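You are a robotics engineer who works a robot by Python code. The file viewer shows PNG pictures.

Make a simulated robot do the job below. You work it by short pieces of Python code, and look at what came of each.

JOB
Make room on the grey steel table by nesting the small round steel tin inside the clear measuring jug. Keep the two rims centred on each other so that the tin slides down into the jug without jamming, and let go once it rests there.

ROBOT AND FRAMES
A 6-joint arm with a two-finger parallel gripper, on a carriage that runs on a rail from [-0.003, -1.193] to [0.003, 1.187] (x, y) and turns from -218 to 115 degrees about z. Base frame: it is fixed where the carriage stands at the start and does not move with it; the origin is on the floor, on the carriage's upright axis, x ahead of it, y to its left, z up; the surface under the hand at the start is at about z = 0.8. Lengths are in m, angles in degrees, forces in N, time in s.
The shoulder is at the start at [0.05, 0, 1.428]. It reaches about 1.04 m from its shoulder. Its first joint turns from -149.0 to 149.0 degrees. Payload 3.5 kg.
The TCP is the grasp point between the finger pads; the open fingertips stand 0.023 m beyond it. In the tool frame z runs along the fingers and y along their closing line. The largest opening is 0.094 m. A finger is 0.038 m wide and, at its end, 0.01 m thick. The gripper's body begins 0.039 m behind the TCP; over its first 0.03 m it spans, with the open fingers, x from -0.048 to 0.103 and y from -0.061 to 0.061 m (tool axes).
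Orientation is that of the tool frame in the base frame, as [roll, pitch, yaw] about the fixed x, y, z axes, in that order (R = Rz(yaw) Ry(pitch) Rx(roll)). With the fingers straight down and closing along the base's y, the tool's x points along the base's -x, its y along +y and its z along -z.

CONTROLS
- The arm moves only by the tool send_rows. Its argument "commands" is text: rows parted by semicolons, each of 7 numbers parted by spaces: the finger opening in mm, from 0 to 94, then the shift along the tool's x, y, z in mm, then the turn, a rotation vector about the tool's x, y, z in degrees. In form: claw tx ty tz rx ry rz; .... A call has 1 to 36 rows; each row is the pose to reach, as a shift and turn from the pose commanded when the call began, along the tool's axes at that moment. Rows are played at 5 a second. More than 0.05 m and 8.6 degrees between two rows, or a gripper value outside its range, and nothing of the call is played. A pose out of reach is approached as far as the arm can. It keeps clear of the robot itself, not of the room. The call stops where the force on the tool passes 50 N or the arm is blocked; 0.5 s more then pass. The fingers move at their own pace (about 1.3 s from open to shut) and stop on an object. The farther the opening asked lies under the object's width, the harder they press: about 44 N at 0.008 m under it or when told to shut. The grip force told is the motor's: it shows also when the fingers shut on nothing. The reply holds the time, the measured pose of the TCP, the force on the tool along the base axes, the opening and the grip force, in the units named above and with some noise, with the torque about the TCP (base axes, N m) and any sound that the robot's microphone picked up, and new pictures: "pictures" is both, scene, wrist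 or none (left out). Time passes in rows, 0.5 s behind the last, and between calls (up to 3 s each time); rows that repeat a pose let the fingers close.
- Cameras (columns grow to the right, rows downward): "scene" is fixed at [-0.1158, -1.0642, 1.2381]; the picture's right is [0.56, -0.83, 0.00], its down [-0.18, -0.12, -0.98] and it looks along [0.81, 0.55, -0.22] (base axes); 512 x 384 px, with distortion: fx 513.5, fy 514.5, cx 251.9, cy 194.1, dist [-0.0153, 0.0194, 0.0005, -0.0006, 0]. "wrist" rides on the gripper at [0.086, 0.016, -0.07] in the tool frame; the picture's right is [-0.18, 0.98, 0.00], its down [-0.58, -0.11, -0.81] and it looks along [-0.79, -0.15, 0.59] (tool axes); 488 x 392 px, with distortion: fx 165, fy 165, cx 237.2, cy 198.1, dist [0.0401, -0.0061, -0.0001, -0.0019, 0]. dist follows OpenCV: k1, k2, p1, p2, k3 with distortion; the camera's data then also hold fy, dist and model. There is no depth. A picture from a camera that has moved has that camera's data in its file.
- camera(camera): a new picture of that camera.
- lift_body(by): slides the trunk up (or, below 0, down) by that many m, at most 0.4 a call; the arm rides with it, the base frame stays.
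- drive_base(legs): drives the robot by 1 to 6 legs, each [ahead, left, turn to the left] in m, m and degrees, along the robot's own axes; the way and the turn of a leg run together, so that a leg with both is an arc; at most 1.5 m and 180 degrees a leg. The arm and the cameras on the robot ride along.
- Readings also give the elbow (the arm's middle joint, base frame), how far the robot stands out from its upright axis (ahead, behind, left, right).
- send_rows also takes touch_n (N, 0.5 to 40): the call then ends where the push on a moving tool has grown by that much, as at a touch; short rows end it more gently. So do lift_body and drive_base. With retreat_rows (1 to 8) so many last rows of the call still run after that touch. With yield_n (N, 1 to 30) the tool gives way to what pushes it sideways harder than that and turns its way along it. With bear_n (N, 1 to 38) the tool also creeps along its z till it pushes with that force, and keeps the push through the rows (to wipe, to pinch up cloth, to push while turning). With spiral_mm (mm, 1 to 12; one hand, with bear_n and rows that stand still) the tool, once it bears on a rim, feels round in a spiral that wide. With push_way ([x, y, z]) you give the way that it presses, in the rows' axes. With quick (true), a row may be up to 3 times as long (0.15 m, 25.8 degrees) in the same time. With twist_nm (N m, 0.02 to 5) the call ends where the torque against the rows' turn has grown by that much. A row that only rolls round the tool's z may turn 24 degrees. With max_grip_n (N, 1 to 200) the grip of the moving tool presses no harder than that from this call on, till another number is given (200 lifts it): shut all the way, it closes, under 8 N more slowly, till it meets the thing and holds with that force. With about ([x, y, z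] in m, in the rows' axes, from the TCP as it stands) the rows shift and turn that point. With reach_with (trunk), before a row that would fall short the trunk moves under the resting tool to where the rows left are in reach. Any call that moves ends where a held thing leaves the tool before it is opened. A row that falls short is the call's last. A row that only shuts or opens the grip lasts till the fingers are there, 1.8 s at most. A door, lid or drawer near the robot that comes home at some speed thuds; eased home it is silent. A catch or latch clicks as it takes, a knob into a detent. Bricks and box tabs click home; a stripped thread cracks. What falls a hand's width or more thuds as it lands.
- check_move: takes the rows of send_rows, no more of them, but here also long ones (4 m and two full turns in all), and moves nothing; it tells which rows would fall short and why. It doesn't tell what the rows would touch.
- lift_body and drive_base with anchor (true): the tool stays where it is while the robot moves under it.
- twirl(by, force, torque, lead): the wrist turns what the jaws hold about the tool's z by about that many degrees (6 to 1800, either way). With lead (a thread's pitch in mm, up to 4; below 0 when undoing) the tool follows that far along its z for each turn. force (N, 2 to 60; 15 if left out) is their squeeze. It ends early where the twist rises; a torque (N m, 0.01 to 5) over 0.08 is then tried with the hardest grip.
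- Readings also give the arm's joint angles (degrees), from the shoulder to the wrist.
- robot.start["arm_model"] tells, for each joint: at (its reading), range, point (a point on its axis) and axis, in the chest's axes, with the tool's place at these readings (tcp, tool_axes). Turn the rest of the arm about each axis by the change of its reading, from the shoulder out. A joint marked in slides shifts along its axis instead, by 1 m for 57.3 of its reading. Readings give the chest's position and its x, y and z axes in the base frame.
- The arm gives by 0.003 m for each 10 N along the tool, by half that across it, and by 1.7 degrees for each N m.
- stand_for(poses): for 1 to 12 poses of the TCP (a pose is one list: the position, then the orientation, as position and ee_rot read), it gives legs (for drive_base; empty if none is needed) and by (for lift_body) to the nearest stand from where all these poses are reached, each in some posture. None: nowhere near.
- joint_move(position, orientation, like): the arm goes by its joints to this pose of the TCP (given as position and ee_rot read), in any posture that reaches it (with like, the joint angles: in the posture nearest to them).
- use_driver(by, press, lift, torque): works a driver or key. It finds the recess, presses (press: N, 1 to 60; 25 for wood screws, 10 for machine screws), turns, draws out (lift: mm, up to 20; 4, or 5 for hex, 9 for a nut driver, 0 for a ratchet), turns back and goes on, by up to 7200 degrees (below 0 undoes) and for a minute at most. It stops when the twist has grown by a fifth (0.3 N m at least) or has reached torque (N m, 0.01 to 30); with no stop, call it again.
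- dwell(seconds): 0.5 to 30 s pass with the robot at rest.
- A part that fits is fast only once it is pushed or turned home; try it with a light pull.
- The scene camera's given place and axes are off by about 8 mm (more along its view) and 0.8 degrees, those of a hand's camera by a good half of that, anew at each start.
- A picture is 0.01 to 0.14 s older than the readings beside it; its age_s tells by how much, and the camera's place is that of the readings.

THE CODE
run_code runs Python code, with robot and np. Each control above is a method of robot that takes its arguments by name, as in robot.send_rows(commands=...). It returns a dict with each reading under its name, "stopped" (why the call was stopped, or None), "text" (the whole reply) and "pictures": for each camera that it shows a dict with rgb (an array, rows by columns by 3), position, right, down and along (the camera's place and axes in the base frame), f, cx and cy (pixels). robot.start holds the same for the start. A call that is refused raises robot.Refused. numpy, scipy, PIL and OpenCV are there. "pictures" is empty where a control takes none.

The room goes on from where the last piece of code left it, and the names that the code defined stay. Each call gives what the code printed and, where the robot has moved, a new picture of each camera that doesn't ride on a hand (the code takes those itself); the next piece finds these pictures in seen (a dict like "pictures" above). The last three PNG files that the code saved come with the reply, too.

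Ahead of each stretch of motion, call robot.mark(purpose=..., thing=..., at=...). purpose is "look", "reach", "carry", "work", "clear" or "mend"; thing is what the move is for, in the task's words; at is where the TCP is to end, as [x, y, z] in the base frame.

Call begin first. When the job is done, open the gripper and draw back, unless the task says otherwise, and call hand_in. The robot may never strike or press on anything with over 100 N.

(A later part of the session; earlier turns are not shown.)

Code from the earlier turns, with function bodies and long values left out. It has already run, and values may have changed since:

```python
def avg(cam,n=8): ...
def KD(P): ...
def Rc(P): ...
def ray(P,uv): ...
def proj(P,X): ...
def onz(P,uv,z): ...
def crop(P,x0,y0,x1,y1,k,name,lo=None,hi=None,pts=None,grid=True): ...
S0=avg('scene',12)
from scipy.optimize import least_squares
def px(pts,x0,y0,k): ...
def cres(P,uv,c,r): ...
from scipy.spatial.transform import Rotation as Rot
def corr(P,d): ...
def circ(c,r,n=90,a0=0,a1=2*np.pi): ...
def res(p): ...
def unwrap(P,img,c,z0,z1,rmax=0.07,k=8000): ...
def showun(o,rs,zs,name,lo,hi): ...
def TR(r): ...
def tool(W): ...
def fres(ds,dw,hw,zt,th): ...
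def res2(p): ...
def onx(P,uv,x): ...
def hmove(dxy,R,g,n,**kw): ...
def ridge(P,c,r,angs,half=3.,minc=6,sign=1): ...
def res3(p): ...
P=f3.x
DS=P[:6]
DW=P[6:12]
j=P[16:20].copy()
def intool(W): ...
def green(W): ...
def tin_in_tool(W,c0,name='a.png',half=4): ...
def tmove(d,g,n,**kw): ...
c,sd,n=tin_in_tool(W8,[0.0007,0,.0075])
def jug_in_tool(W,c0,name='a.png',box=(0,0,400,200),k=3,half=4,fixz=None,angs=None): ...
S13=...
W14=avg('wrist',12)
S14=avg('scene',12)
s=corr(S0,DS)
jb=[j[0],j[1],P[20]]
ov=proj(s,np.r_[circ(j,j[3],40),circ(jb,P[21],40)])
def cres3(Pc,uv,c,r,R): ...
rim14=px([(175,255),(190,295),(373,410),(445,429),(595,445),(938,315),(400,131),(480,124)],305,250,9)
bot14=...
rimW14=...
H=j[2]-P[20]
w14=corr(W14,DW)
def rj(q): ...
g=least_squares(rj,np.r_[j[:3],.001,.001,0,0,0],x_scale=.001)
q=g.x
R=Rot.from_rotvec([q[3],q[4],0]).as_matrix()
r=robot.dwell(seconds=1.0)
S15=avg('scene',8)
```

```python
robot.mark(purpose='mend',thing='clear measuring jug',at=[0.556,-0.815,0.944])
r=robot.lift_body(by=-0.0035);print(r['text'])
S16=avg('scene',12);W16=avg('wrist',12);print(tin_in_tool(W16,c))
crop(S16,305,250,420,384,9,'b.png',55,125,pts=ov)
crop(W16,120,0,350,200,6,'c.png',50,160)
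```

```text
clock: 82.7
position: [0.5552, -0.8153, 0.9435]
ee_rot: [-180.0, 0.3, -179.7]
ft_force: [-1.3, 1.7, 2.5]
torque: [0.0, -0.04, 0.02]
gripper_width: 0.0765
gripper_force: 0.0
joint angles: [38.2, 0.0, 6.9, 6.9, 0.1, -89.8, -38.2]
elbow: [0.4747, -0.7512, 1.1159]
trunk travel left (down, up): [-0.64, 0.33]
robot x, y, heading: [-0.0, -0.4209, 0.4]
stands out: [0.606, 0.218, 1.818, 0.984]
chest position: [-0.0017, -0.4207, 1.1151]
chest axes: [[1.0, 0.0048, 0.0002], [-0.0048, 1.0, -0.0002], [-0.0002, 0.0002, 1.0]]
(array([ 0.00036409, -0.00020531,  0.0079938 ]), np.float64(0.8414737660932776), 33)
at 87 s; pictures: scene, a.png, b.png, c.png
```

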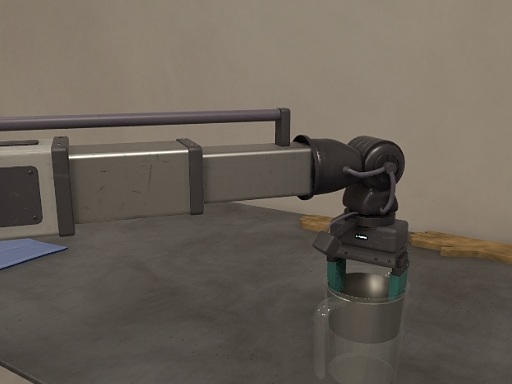

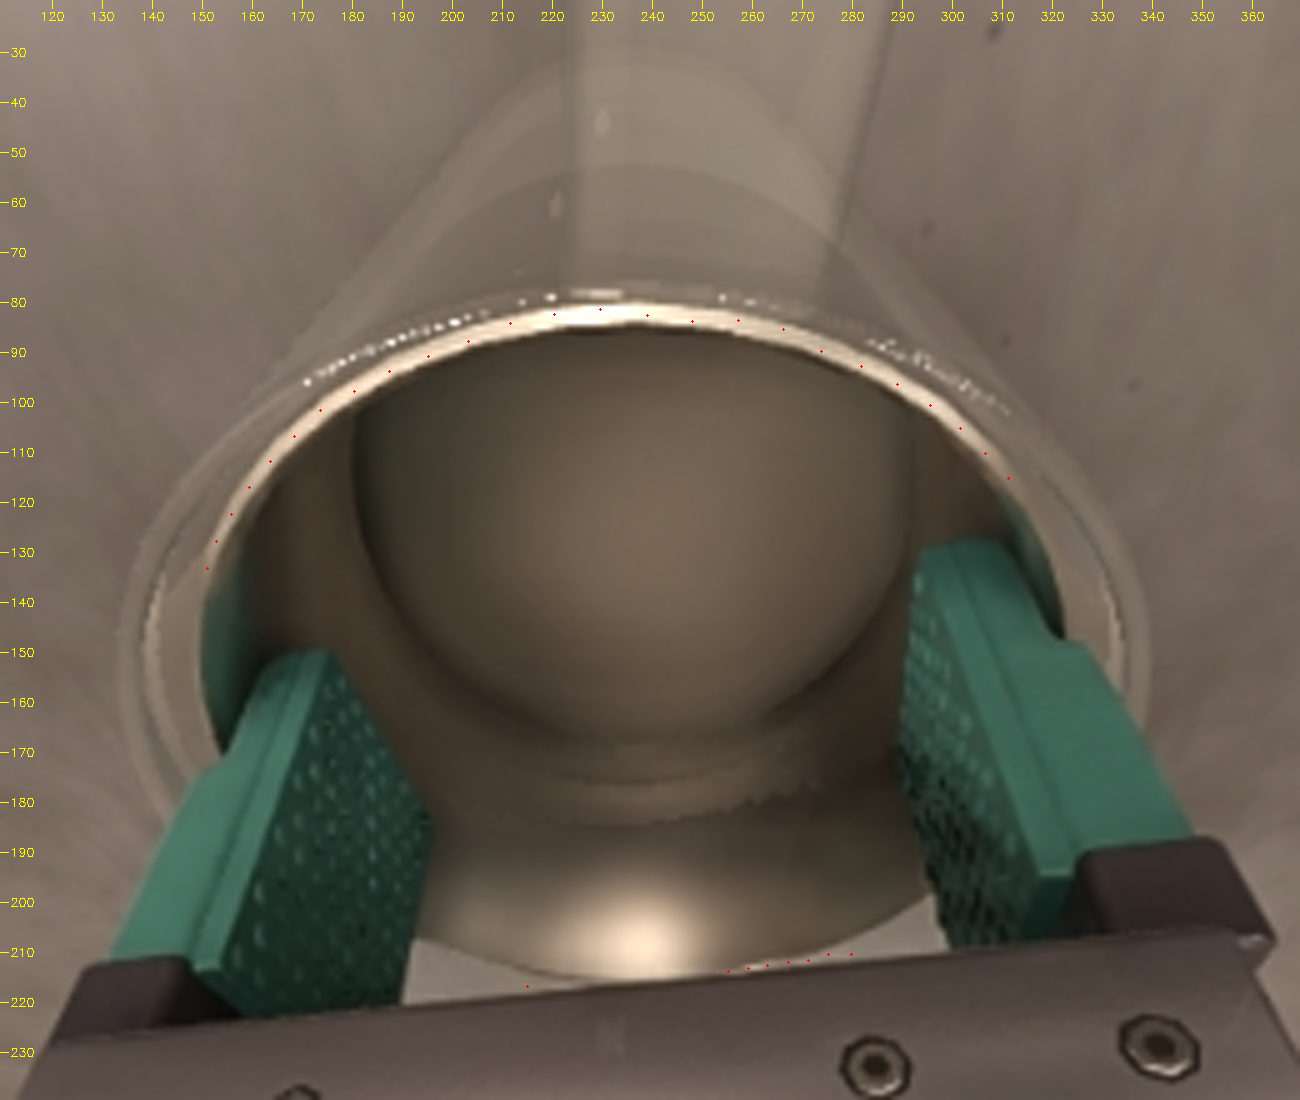

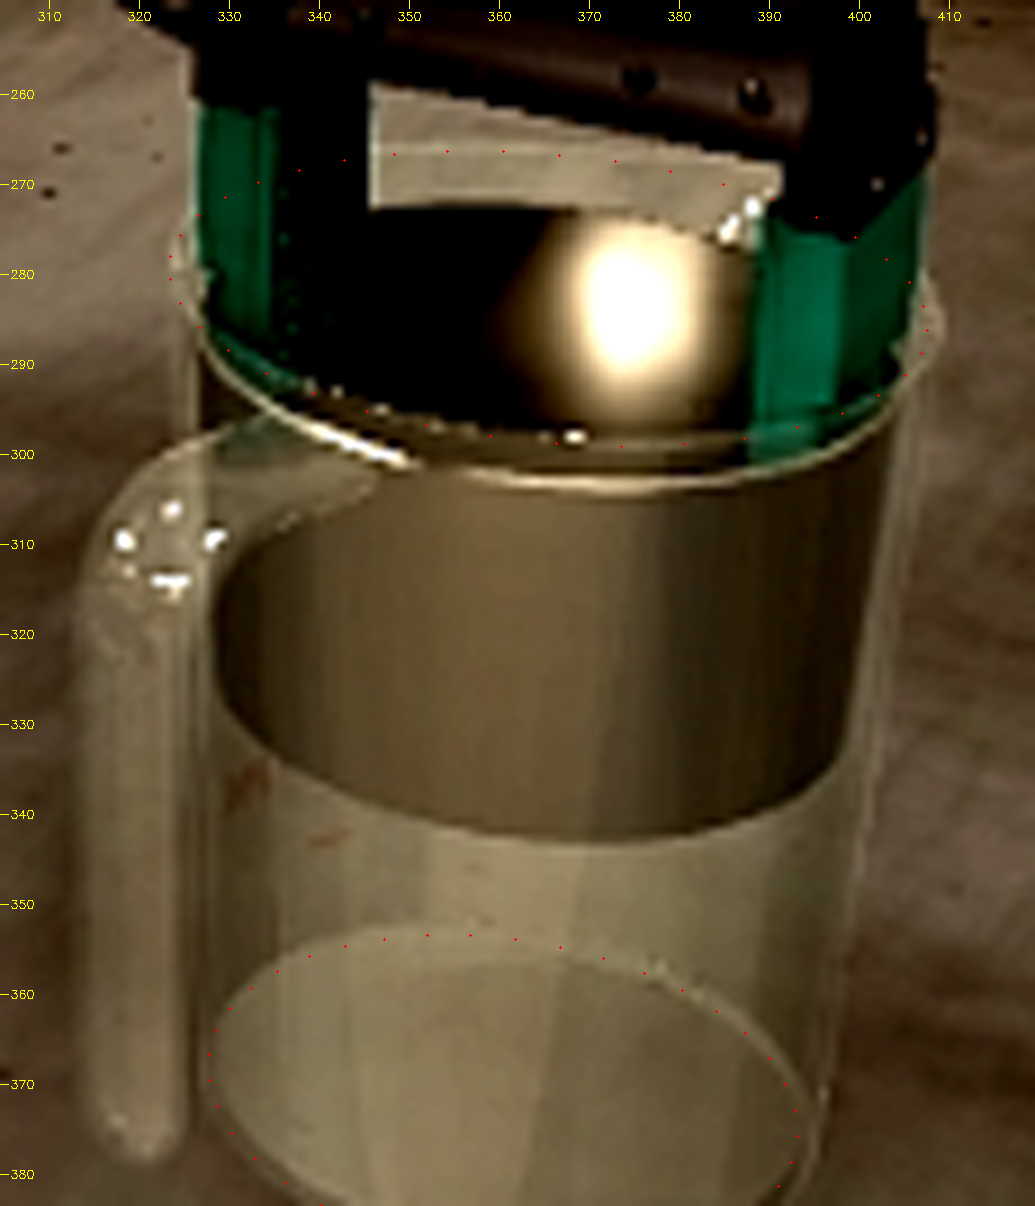

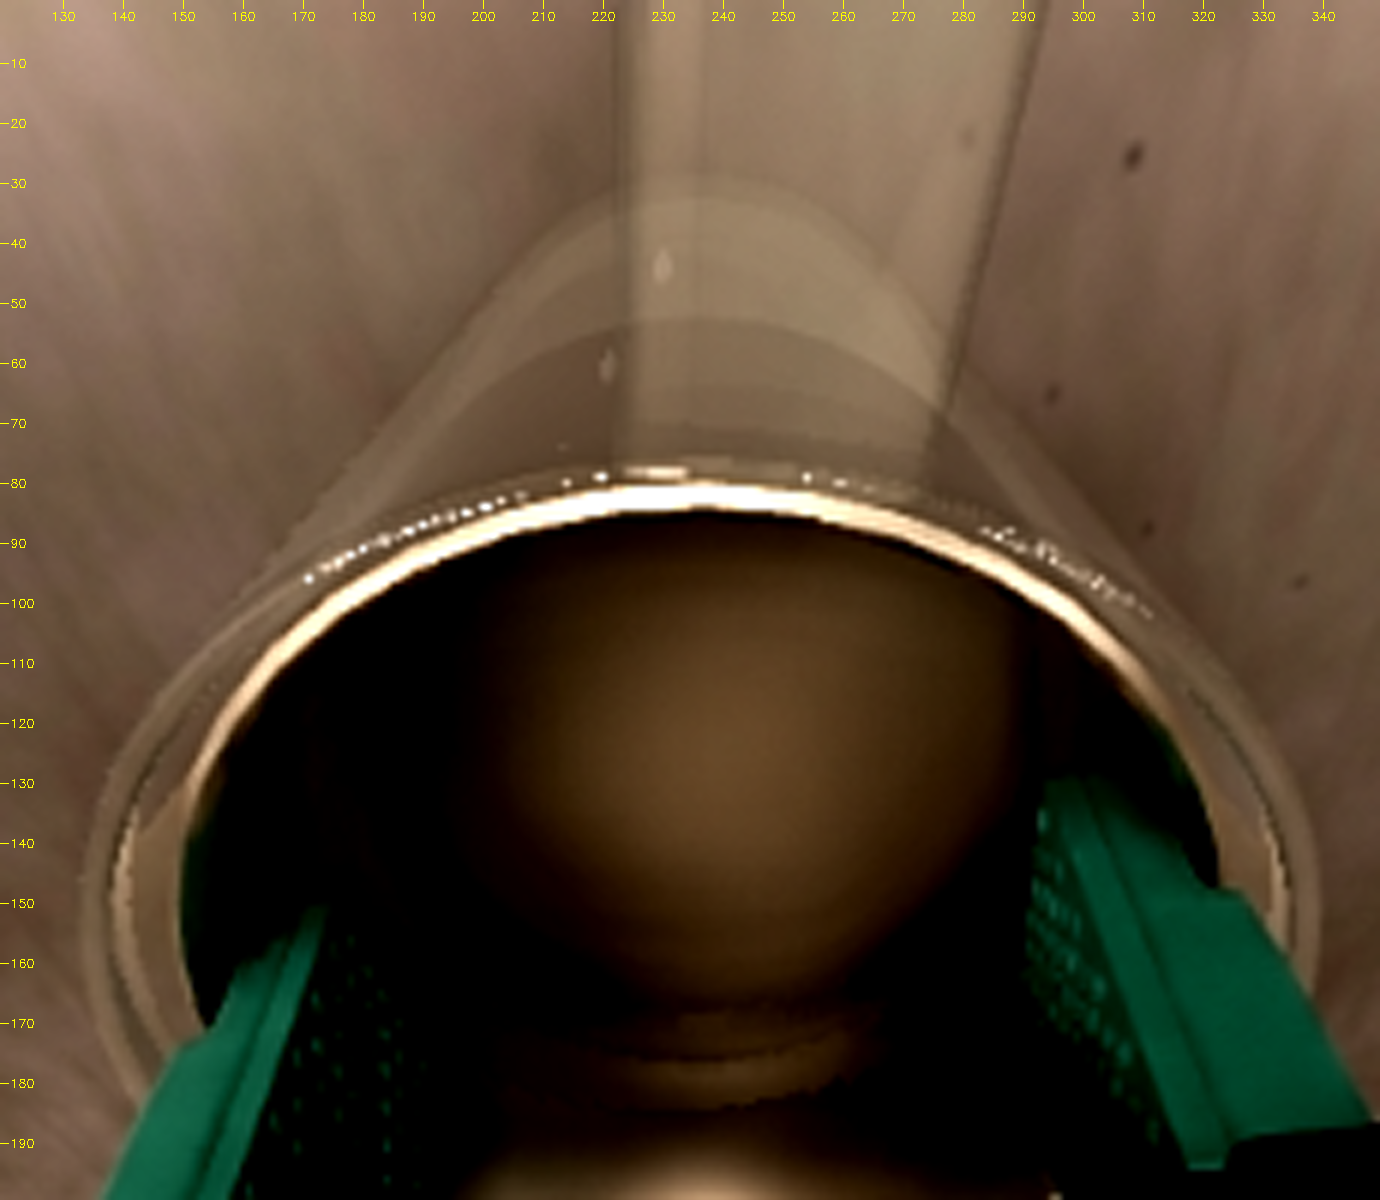

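```python
robot.mark(purpose='clear',thing='small round steel tin',at=[0.5555,-0.815,1.09])
r=robot.send_rows(commands='73 0 0 0 0 0 0; 64 0 0 0 0 0 0');print(r['text'])
S17=avg('scene',12);W17=avg('wrist',12)
crop(S17,305,250,420,384,9,'b.png',45,135,pts=ov)
crop(W17,100,0,380,240,5,'c.png',0,190)
```

```text
clock: 89.2
position: [0.5557, -0.8176, 0.9419]
ee_rot: [-180.0, 0.3, -179.8]
ft_force: [-0.3, -1.1, 0.9]
mean force: [-0.02, 0.17, 0.01]
torque: [-0.01, 0.0, 0.02]
gripper_width: 0.0622
gripper_force: 0.0
joint angles: [38.3, 0.0, 7.0, 7.0, 0.1, -89.8, -38.3]
elbow: [0.4777, -0.7587, 1.1163]
joints allow a turn about the tool's z of: [210.0, -130.0]
trunk travel left (down, up): [-0.64, 0.33]
robot x, y, heading: [-0.0, -0.4209, 0.4]
stands out: [0.606, 0.218, 1.818, 0.984]
chest position: [-0.0015, -0.421, 1.1151]
chest axes: [[1.0, 0.0048, 0.0], [-0.0048, 1.0, 0.0001], [0.0, -0.0001, 1.0]]
at 89 s; pictures: scene, b.png, c.png
```

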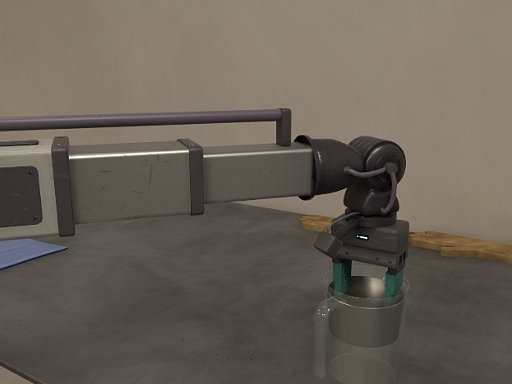

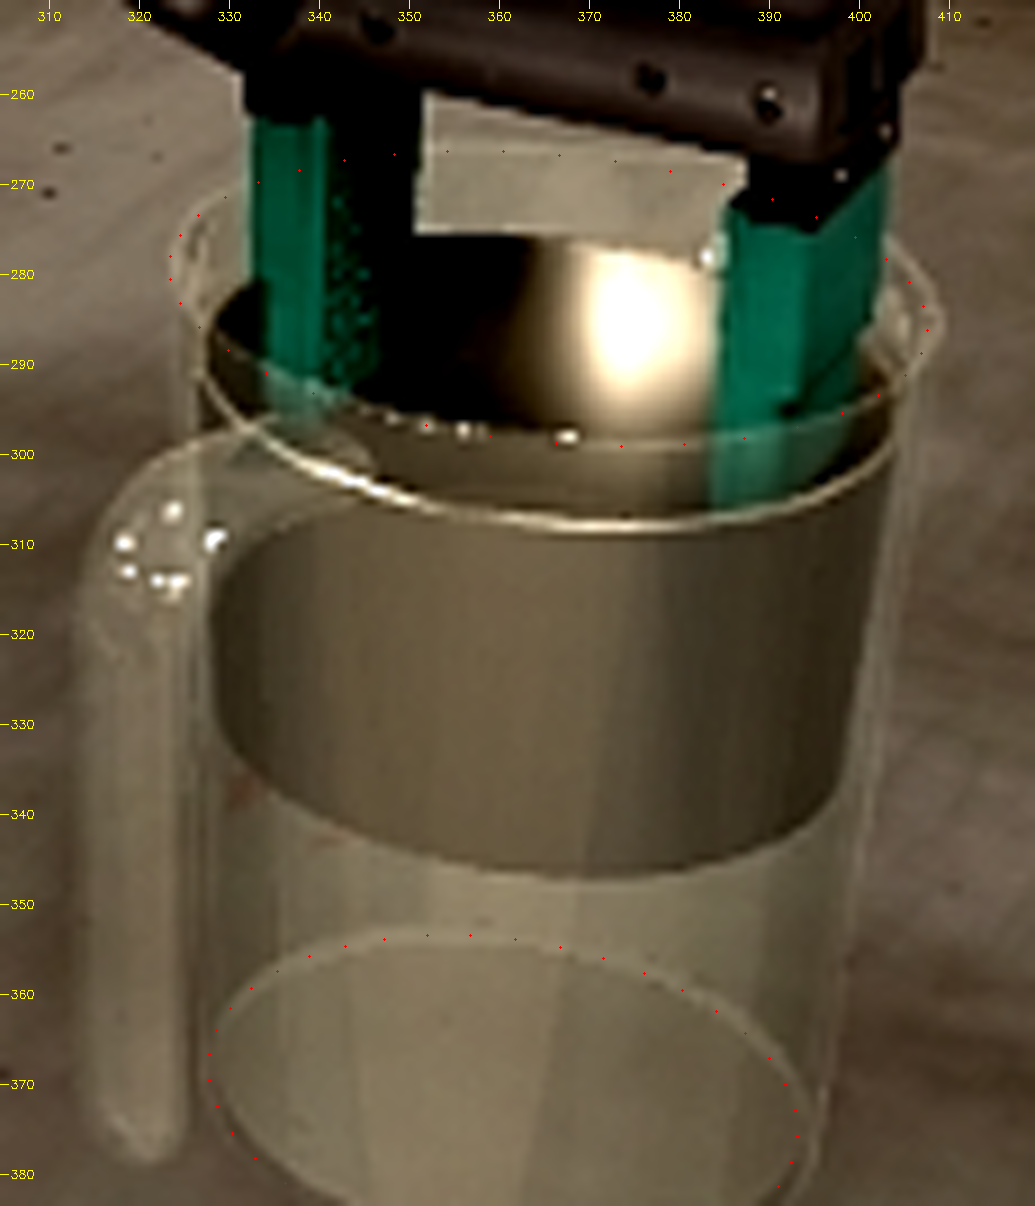

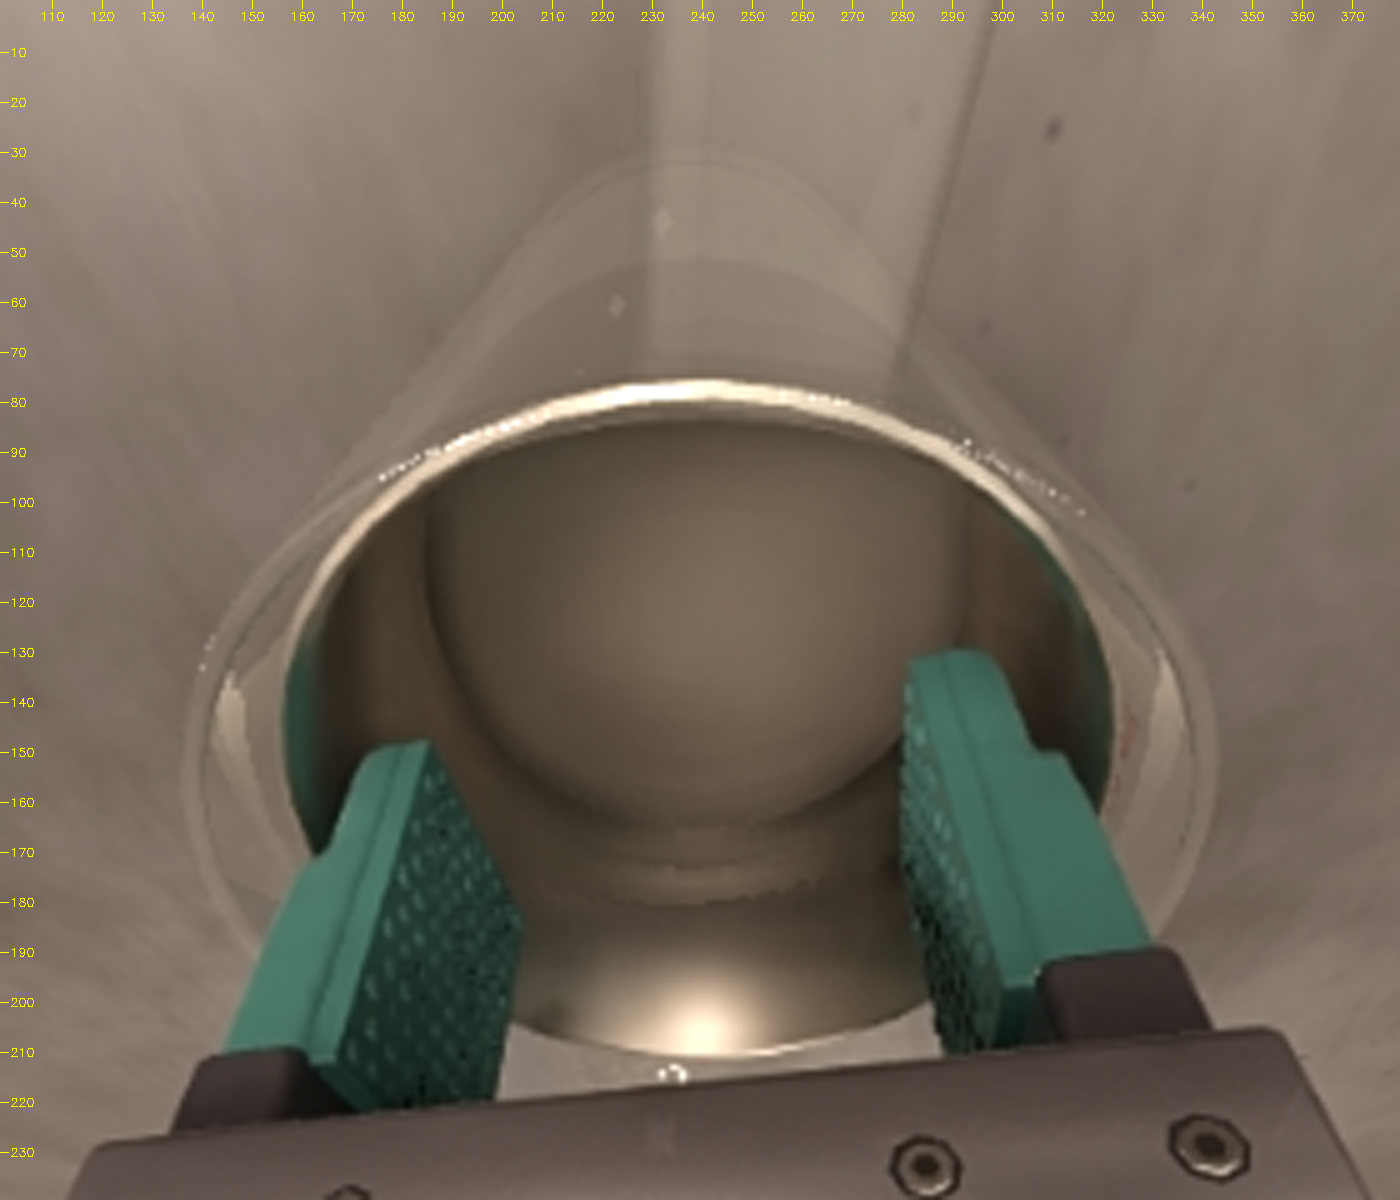

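```python
robot.mark(purpose='clear',thing='small round steel tin',at=[0.5557,-0.817,1.10])
r=robot.lift_body(by=0.16);print(r['position'],r['ft_force'],r['stopped'])
r=robot.send_rows(commands='94 0 0 0 0 0 0');print(r['text'])
S18=avg('scene',12);W18=avg('wrist',12)
s=corr(S18,DS); w=corr(W18,DW); c0=np.array([j[0]+.001,j[1]-.0005,.928])
us=ridge(s,c0,.0544,np.radians(np.arange(110,300,8)),half=2.5,minc=5)
uw=ridge(w,c0,.0544,np.radians(np.arange(0,360,8)),half=3,minc=8)
def rt(q):
    R=Rot.from_rotvec([q[3],q[4],0]).as_matrix()
    return np.r_[cres3(s,us,q[:3],.0544,R)/.4,cres3(w,uw,q[:3]+q[5:8],.0544,R)/.5,q[5:8]/.001]
g=least_squares(rt,np.r_[c0,.001,.001,0,0,0],x_scale=.001,loss='soft_l1');print(g.x[:3],(g.x[:3]-j[:3])*1000,np.degrees(g.x[3:5]),g.fun.std())
crop(S18,300,250,420,384,9,'b.png',30,160,pts=us)
crop(W18,160,0,320,150,7,'c.png',0,190,pts=uw)
```

```text
[0.555, -0.8169, 1.1029] [-0.5, 1.4, 0.5] None
clock: 92.6
position: [0.555, -0.817, 1.1029]
ee_rot: [-180.0, 0.3, -179.8]
ft_force: [0.0, -0.5, -0.1]
mean force: [0.11, 0.07, 0.1]
torque: [-0.03, -0.01, 0.01]
gripper_width: 0.094
gripper_force: 0.1
joint angles: [38.3, 0.0, 6.9, 6.9, 0.1, -89.8, -38.3]
elbow: [0.478, -0.756, 1.2766]
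joints allow a turn about the tool's z of: [210.0, -130.0]
trunk travel left (down, up): [-0.8, 0.17]
robot x, y, heading: [-0.0, -0.4209, 0.4]
stands out: [0.607, 0.219, 1.818, 0.984]
chest position: [-0.0015, -0.4212, 1.2754]
chest axes: [[1.0, 0.0048, 0.0], [-0.0048, 1.0, 0.0], [0.0, 0.0, 1.0]]
[ 0.55636341 -0.81766854  0.92621397] [  0.20466076  -0.59195766 -14.58757437] [0.53519946 0.04902573] 1.3084859929910986
at 93 s; pictures: scene, b.png, c.png
```

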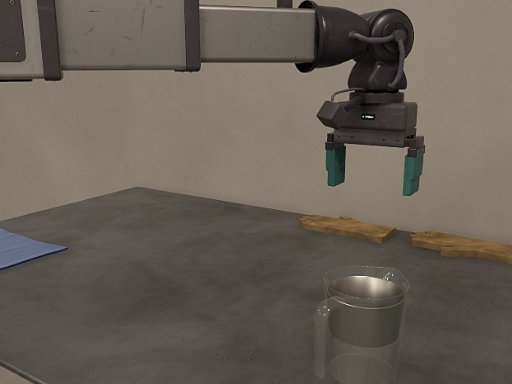

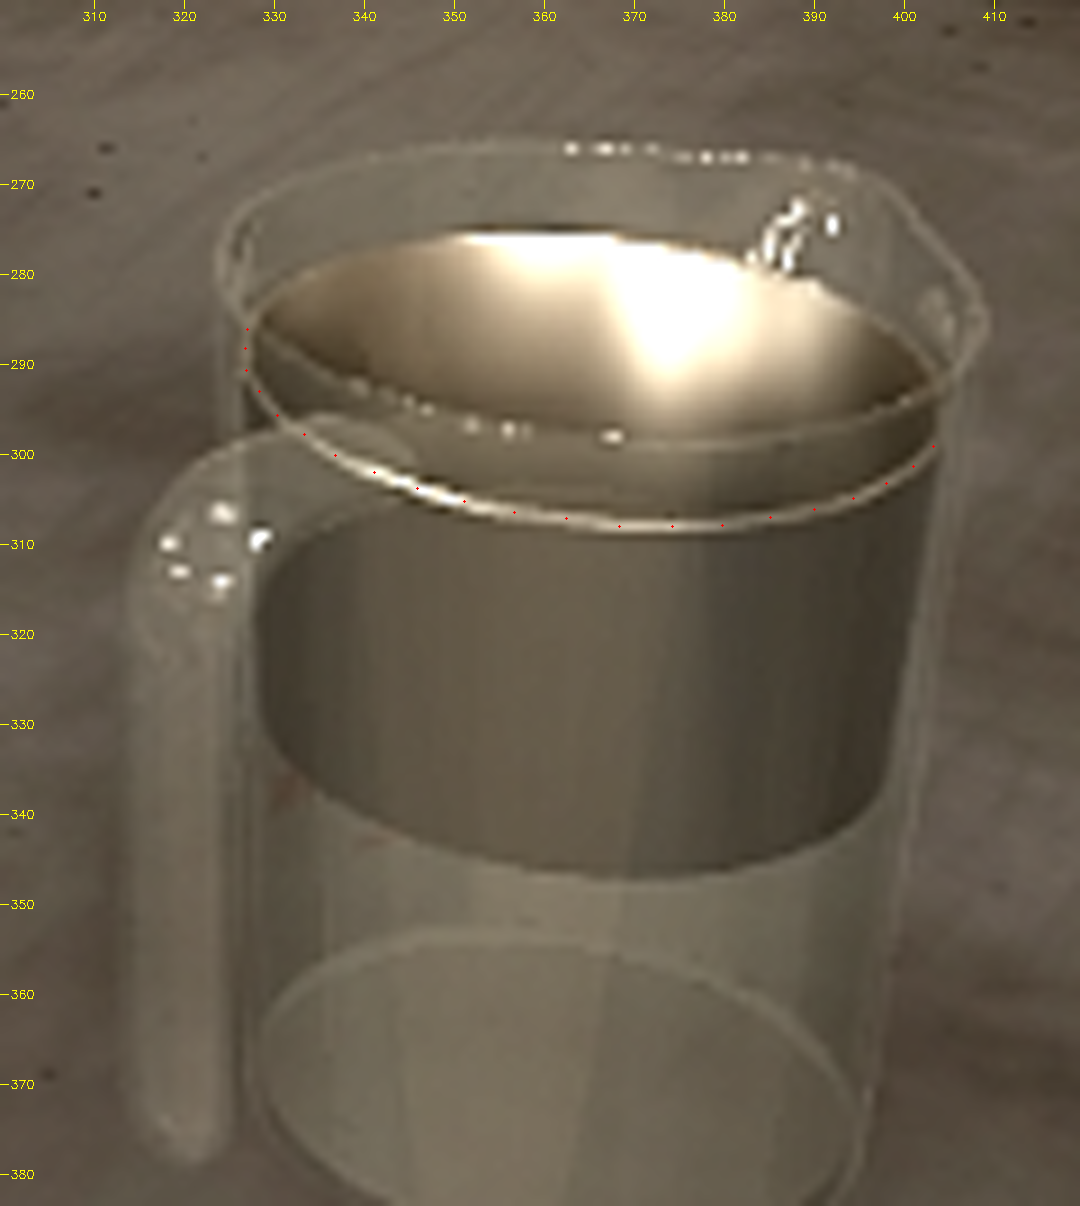

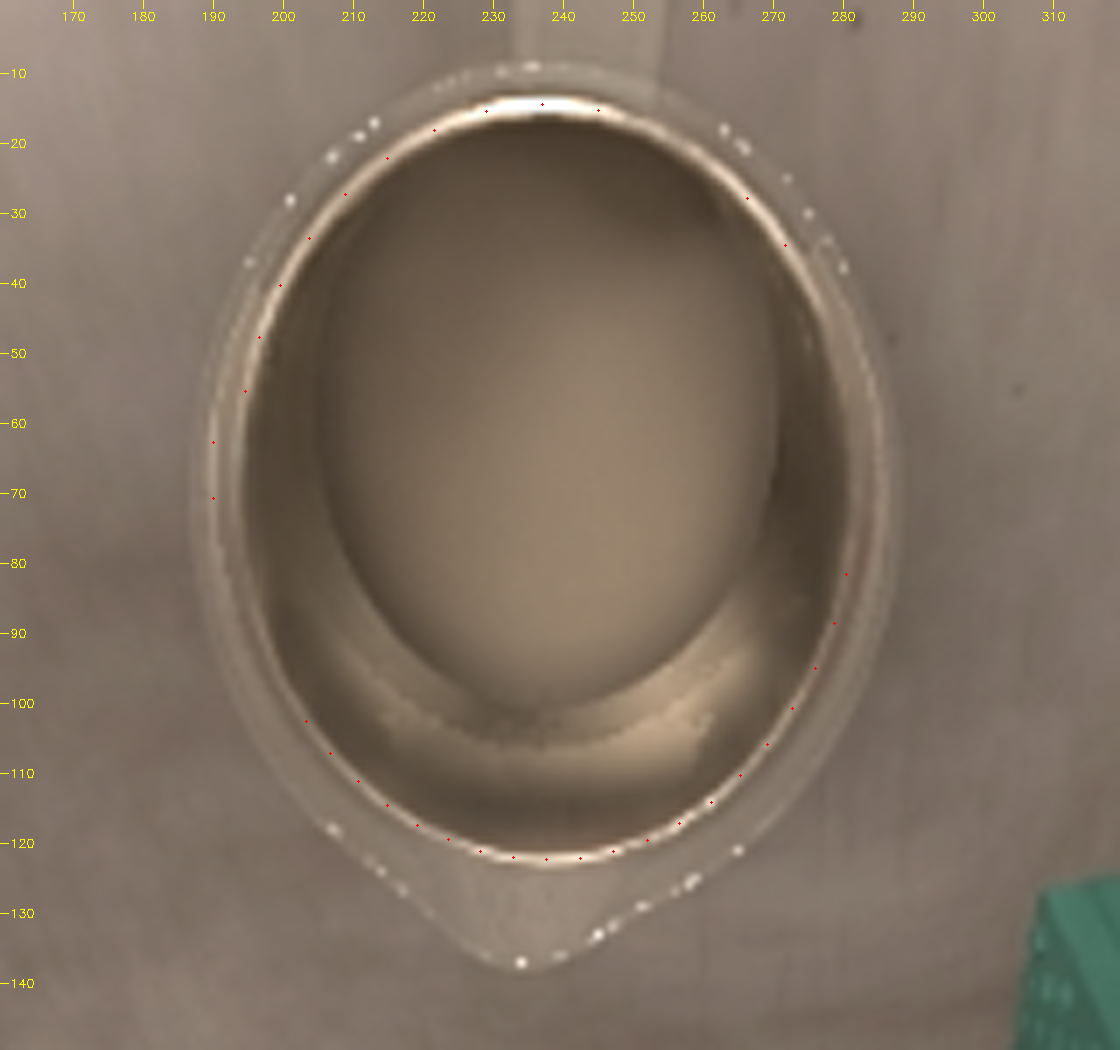

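Request:
hand_in()

```text
Handed in.
```

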